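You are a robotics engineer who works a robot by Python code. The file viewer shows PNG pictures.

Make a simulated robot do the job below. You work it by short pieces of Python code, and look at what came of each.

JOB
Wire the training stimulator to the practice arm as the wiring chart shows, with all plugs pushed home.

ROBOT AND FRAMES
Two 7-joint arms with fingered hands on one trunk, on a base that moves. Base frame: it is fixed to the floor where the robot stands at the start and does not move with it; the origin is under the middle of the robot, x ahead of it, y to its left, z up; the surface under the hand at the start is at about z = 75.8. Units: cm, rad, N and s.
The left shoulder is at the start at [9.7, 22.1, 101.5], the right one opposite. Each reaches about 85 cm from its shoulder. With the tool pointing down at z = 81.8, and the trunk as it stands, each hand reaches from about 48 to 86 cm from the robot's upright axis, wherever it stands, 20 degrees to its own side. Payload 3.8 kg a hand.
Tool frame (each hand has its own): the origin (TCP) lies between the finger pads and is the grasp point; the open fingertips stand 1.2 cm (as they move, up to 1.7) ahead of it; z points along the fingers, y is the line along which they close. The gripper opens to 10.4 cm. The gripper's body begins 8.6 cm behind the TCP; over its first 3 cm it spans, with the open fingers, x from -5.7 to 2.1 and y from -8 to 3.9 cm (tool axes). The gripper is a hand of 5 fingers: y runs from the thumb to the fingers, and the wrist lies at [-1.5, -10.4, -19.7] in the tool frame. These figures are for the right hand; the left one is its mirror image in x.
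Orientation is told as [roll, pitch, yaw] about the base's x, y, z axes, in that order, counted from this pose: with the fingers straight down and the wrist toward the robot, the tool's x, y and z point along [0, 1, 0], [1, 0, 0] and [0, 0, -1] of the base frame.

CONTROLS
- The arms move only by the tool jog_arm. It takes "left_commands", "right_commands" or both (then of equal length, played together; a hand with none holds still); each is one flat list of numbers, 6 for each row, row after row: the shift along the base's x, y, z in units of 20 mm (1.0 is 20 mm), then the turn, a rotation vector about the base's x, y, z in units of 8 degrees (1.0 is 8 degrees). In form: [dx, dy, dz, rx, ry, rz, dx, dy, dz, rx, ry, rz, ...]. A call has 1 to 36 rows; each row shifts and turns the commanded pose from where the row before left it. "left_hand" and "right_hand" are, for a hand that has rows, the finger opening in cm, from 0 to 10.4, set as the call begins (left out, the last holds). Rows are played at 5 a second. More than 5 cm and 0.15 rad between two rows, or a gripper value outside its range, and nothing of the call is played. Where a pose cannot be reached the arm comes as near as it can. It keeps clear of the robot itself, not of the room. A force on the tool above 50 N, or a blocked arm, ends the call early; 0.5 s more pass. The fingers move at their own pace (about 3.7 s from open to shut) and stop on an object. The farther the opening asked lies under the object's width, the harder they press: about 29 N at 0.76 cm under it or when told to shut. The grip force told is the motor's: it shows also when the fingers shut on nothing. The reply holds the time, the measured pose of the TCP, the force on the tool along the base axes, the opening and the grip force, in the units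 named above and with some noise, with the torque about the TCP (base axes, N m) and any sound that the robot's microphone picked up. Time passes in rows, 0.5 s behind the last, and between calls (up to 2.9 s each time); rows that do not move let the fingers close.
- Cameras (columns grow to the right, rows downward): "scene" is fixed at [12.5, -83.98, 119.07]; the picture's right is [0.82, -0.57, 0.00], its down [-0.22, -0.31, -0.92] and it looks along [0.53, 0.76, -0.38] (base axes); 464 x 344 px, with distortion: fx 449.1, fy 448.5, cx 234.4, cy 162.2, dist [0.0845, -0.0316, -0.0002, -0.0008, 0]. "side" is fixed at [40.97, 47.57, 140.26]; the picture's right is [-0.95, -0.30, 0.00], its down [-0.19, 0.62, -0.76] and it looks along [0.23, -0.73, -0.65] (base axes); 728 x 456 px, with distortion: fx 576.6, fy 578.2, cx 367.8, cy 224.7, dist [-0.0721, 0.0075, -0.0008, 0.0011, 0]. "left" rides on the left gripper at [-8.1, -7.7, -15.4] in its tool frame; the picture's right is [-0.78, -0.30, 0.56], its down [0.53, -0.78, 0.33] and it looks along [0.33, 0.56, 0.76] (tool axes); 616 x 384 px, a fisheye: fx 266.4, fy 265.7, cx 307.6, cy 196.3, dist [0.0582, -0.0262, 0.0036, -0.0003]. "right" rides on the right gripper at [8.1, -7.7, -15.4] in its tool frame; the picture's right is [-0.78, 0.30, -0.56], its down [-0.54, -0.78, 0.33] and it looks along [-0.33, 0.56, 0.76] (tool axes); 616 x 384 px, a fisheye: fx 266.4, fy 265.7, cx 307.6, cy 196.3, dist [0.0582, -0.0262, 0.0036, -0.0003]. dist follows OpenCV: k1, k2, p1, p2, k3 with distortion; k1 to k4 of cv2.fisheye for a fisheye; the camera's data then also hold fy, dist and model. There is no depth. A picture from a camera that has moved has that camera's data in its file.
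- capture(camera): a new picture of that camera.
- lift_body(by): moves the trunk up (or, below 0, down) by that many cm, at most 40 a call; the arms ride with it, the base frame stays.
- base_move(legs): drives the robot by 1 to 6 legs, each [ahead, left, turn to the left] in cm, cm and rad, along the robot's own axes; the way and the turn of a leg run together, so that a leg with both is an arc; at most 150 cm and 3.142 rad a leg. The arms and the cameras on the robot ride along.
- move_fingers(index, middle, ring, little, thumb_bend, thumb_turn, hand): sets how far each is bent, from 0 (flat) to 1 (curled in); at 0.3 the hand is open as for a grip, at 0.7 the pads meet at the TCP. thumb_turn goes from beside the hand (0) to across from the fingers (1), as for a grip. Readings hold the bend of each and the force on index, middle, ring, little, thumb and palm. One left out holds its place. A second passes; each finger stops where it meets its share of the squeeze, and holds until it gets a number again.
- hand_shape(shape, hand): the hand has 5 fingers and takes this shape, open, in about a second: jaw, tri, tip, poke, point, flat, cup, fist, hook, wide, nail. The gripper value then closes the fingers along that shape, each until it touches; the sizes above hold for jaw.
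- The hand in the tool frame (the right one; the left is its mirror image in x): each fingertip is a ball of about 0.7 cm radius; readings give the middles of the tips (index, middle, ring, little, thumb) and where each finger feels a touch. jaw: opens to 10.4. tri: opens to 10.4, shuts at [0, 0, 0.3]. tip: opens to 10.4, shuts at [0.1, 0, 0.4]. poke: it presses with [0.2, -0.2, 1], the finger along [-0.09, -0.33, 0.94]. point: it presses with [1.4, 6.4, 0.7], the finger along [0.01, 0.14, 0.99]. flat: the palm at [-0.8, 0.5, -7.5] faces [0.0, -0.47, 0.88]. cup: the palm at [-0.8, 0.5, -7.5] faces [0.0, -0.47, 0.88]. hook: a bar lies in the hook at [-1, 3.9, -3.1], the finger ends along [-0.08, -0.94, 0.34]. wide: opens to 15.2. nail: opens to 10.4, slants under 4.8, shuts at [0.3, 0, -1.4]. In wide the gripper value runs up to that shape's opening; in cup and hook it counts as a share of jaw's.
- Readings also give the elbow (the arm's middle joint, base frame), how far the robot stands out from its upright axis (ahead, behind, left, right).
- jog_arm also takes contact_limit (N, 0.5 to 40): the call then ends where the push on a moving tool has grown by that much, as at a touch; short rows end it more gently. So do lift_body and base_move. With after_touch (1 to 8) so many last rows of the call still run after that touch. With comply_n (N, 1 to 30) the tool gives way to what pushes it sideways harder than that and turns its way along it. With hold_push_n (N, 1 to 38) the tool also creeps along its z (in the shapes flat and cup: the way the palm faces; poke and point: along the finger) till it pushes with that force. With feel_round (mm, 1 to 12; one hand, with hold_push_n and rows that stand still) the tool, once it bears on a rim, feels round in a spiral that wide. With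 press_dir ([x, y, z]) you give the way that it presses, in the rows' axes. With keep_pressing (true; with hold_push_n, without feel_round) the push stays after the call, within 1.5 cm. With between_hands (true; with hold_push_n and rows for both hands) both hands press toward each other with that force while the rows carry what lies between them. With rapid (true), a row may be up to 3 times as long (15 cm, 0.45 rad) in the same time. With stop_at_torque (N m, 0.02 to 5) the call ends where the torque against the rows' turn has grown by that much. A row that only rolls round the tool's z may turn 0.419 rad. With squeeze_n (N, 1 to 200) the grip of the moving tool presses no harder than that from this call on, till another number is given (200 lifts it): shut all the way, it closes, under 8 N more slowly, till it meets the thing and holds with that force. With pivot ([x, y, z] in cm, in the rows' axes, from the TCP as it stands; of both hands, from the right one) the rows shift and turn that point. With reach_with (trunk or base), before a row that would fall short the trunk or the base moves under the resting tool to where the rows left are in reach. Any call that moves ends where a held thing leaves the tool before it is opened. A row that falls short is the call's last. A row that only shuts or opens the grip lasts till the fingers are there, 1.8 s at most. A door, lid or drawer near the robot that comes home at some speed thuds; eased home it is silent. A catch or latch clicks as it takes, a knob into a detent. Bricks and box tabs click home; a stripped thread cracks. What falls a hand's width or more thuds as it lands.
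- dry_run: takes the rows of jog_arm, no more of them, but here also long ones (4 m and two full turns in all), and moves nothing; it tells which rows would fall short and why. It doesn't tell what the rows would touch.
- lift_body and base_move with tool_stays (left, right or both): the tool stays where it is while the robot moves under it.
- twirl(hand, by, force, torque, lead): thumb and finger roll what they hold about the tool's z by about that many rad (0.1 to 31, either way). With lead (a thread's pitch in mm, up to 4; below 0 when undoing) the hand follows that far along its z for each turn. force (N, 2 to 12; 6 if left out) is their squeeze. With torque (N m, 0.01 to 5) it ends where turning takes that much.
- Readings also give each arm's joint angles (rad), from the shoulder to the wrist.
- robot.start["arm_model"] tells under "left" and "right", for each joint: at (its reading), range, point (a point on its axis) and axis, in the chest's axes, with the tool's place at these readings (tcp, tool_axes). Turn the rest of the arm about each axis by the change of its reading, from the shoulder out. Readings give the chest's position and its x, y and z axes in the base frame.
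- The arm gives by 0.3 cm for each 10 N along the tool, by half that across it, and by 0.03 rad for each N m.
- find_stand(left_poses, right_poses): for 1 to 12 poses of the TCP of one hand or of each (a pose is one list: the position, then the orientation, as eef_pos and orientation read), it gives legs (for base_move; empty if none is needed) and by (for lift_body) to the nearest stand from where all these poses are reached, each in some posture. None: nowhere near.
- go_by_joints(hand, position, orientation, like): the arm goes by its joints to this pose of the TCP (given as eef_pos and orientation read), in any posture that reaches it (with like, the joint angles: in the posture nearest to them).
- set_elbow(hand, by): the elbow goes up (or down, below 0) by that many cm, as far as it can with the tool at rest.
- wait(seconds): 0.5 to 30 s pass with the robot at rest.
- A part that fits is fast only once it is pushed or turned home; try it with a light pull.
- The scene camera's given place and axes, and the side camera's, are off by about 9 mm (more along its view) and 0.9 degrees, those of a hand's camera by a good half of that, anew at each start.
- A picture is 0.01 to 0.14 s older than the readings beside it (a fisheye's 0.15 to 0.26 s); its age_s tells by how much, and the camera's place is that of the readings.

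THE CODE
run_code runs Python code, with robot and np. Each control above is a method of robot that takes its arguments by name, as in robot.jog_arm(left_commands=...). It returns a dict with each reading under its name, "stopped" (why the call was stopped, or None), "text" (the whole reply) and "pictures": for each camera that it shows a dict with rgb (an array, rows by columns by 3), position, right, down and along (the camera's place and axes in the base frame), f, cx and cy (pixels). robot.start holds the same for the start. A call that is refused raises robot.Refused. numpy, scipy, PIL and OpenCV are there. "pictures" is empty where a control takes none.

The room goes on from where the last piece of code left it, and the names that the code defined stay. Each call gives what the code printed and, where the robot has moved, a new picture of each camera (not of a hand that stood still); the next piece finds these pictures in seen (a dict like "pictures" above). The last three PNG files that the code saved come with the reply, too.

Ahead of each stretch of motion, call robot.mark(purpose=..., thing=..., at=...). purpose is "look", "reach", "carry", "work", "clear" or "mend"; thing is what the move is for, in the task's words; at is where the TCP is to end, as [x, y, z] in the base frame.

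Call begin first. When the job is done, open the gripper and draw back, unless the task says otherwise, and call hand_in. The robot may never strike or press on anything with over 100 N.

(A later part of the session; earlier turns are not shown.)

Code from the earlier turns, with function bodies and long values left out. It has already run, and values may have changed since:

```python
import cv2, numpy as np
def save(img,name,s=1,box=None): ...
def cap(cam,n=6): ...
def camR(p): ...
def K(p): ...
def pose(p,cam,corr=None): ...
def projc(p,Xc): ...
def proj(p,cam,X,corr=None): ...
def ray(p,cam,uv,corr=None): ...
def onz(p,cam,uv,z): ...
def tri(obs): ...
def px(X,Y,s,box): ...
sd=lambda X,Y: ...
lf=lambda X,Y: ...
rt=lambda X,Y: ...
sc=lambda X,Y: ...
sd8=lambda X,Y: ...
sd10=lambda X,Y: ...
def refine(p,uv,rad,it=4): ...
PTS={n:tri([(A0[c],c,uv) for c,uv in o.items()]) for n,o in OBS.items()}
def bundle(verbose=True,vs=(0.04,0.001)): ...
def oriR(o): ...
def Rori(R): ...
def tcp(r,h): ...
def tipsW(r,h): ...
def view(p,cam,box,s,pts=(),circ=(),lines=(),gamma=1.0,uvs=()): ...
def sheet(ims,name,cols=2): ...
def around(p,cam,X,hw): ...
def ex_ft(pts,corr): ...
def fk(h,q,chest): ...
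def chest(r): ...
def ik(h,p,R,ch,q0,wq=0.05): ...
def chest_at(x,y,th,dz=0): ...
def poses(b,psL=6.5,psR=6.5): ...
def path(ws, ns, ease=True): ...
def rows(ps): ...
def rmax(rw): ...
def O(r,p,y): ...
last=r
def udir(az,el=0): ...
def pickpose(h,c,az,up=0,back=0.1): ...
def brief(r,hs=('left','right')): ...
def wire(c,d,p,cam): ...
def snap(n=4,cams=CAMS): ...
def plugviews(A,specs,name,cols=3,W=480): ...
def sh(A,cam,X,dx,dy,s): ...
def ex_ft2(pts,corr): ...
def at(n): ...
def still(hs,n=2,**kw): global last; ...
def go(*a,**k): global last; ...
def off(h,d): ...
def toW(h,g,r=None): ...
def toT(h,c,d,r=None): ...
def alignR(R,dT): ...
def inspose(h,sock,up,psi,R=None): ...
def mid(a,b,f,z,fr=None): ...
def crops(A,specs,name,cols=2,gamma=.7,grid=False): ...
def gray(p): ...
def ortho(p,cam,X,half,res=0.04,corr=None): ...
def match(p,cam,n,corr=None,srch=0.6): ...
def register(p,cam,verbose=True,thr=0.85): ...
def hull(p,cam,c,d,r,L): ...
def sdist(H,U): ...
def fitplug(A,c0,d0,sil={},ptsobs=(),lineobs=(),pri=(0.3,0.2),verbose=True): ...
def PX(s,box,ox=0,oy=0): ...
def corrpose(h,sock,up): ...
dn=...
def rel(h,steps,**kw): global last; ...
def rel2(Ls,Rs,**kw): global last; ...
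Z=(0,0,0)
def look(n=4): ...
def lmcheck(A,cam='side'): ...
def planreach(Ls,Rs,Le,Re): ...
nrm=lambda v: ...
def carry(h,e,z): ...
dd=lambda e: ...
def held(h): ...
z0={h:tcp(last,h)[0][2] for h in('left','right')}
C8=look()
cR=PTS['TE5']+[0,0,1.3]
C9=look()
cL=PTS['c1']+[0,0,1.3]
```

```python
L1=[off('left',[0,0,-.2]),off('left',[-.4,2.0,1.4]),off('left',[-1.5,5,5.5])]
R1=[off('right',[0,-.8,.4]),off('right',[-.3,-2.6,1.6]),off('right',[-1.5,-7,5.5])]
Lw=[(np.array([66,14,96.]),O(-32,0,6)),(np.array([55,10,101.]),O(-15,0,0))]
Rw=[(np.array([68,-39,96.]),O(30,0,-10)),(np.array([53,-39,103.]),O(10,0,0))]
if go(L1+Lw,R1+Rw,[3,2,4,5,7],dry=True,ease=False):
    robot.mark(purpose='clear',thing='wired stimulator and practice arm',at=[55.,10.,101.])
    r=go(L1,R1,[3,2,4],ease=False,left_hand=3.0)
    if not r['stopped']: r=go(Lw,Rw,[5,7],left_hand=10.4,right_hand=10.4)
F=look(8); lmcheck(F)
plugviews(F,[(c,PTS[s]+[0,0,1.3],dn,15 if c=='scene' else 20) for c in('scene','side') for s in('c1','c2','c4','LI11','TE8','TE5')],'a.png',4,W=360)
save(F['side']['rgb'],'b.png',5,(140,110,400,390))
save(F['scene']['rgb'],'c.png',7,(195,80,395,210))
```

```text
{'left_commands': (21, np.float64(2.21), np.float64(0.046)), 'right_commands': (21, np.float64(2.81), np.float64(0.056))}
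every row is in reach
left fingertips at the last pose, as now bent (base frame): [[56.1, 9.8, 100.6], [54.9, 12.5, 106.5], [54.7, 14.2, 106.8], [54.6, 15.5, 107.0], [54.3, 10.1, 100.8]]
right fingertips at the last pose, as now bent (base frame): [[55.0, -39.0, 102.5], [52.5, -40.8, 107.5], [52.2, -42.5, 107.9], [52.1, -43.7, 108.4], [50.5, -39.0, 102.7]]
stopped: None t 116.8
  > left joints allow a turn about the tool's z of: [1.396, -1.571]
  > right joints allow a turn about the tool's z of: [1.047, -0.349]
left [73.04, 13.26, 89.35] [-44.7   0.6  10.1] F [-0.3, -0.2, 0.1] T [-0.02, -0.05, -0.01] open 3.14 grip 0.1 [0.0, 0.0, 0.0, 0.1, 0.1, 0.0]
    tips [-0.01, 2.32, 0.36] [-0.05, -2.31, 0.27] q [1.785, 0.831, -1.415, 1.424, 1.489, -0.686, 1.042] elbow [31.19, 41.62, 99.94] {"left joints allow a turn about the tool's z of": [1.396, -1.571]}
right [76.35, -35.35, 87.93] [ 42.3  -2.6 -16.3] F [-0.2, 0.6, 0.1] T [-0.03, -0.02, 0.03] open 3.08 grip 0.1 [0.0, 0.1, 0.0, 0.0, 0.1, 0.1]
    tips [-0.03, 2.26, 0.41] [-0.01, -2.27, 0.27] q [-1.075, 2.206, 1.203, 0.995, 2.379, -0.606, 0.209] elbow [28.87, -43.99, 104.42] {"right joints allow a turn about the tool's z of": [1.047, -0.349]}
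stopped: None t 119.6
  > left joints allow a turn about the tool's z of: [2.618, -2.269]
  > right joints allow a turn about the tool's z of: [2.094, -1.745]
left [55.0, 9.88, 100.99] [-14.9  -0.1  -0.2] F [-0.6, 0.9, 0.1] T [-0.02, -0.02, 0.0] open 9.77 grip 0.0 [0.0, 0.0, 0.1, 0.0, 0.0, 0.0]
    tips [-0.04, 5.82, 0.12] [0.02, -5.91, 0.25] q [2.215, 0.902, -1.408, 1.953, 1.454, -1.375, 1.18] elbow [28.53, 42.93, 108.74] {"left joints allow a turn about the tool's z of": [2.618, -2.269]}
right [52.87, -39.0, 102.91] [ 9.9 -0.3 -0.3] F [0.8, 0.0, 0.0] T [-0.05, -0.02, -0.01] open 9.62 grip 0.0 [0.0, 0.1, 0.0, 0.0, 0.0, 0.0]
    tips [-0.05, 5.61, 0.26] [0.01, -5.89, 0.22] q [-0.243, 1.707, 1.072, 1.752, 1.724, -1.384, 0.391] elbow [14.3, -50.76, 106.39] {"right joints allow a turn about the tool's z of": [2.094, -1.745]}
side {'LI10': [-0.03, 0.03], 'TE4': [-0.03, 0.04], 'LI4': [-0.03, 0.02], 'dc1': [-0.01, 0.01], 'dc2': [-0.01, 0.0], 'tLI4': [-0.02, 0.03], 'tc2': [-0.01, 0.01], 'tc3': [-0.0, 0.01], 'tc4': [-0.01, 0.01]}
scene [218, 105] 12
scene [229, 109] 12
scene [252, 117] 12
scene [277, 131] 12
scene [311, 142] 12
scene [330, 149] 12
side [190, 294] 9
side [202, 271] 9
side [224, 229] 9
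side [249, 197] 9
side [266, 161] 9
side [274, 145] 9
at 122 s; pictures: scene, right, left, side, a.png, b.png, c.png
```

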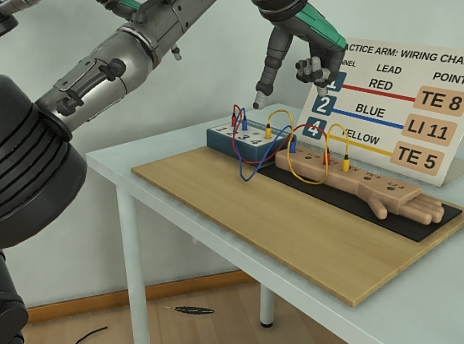

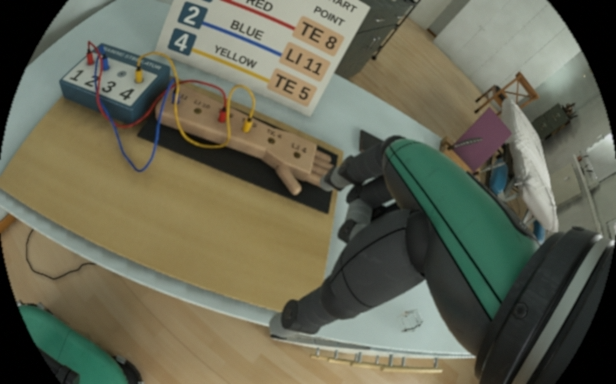

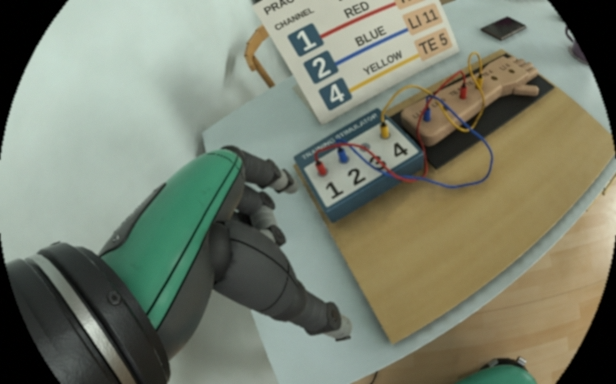

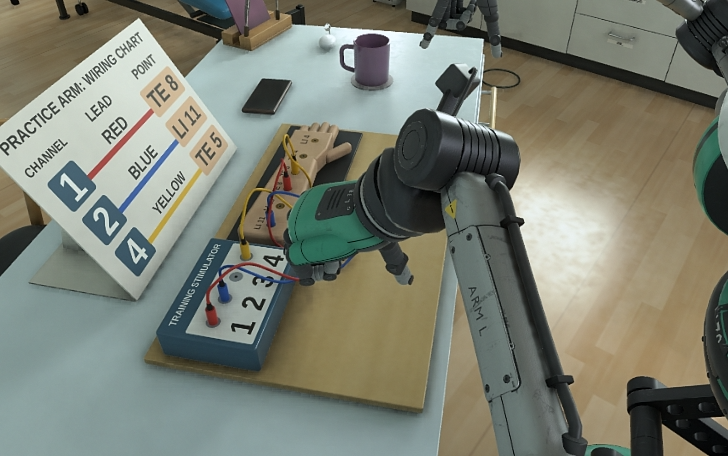

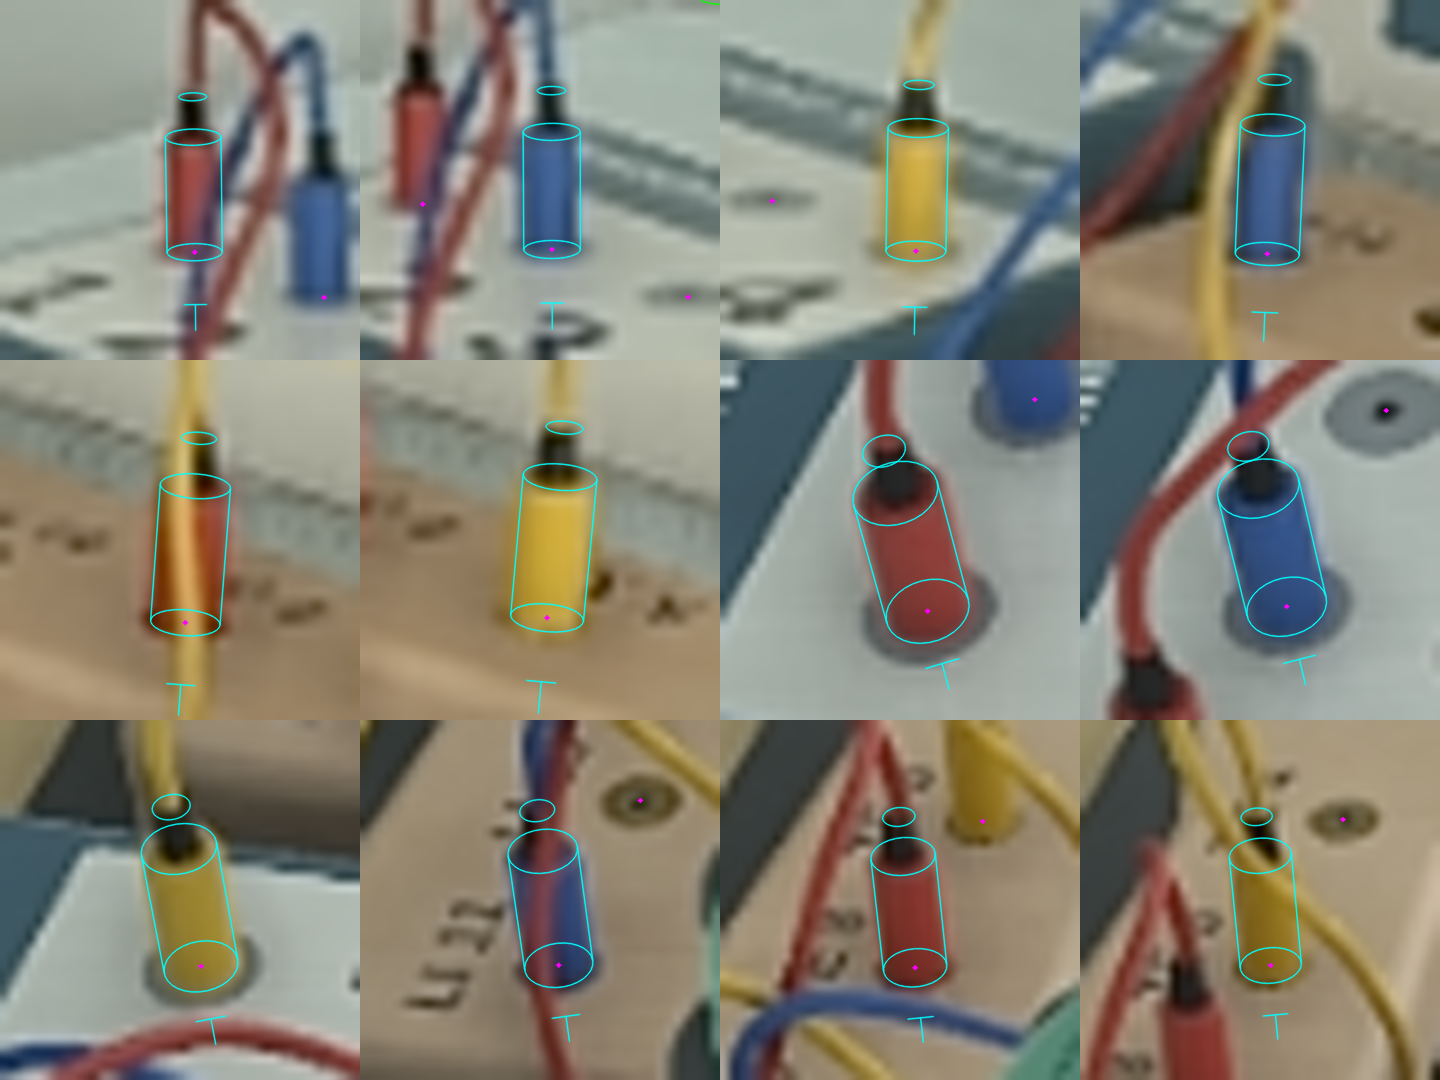

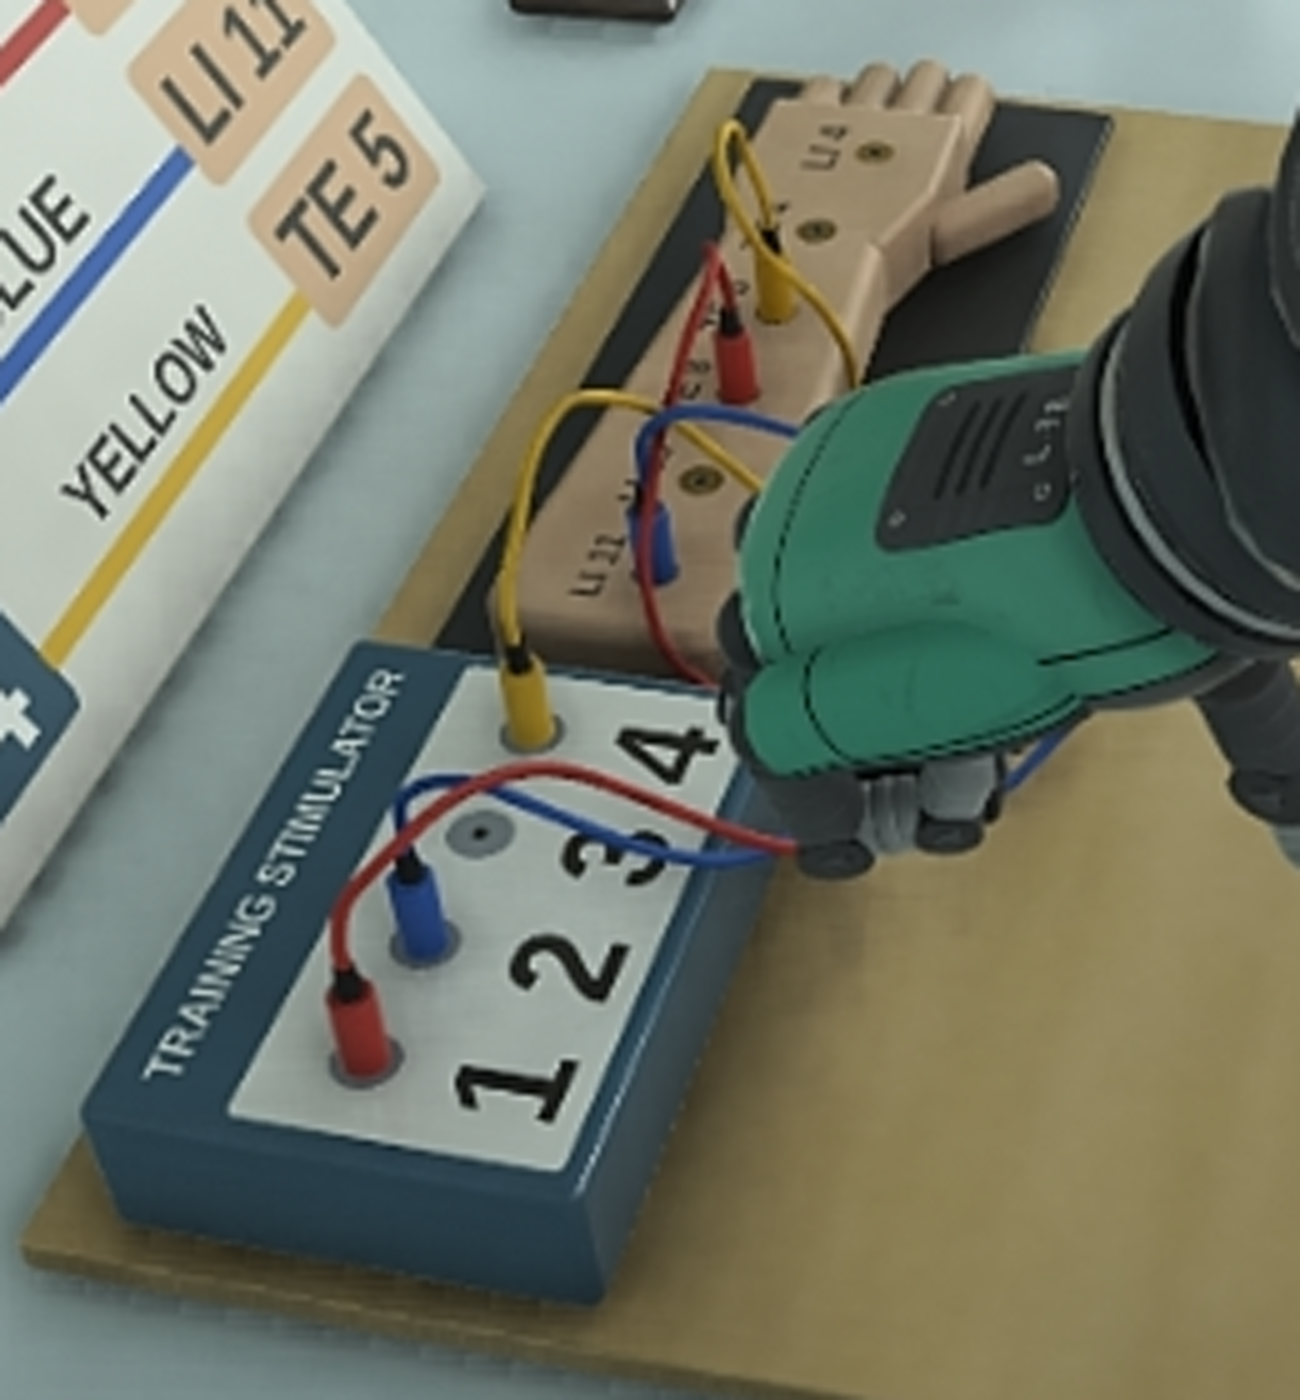

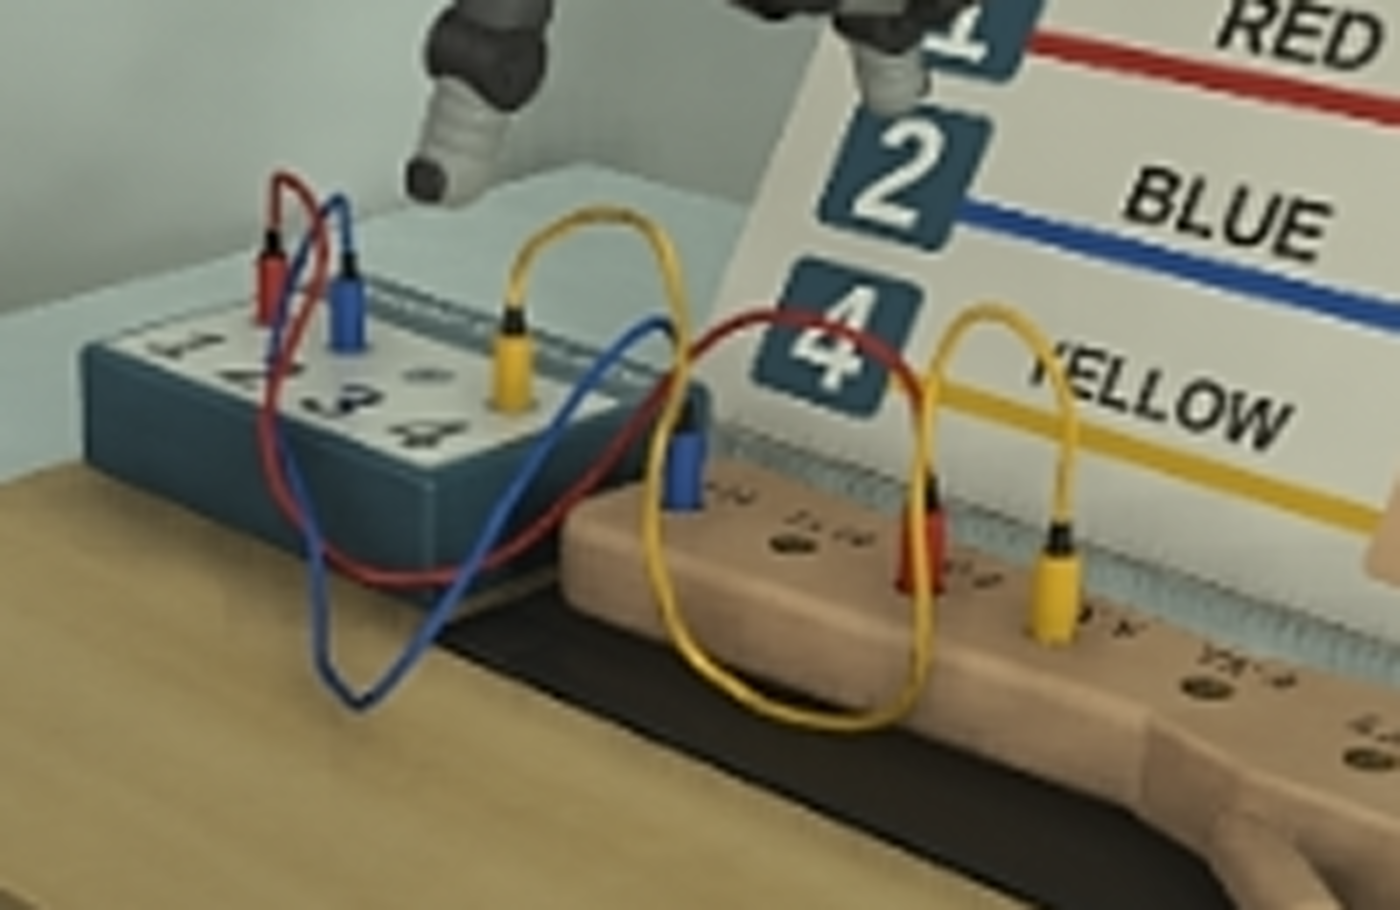

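Request:
hand_in()

```text
Handed in.
```

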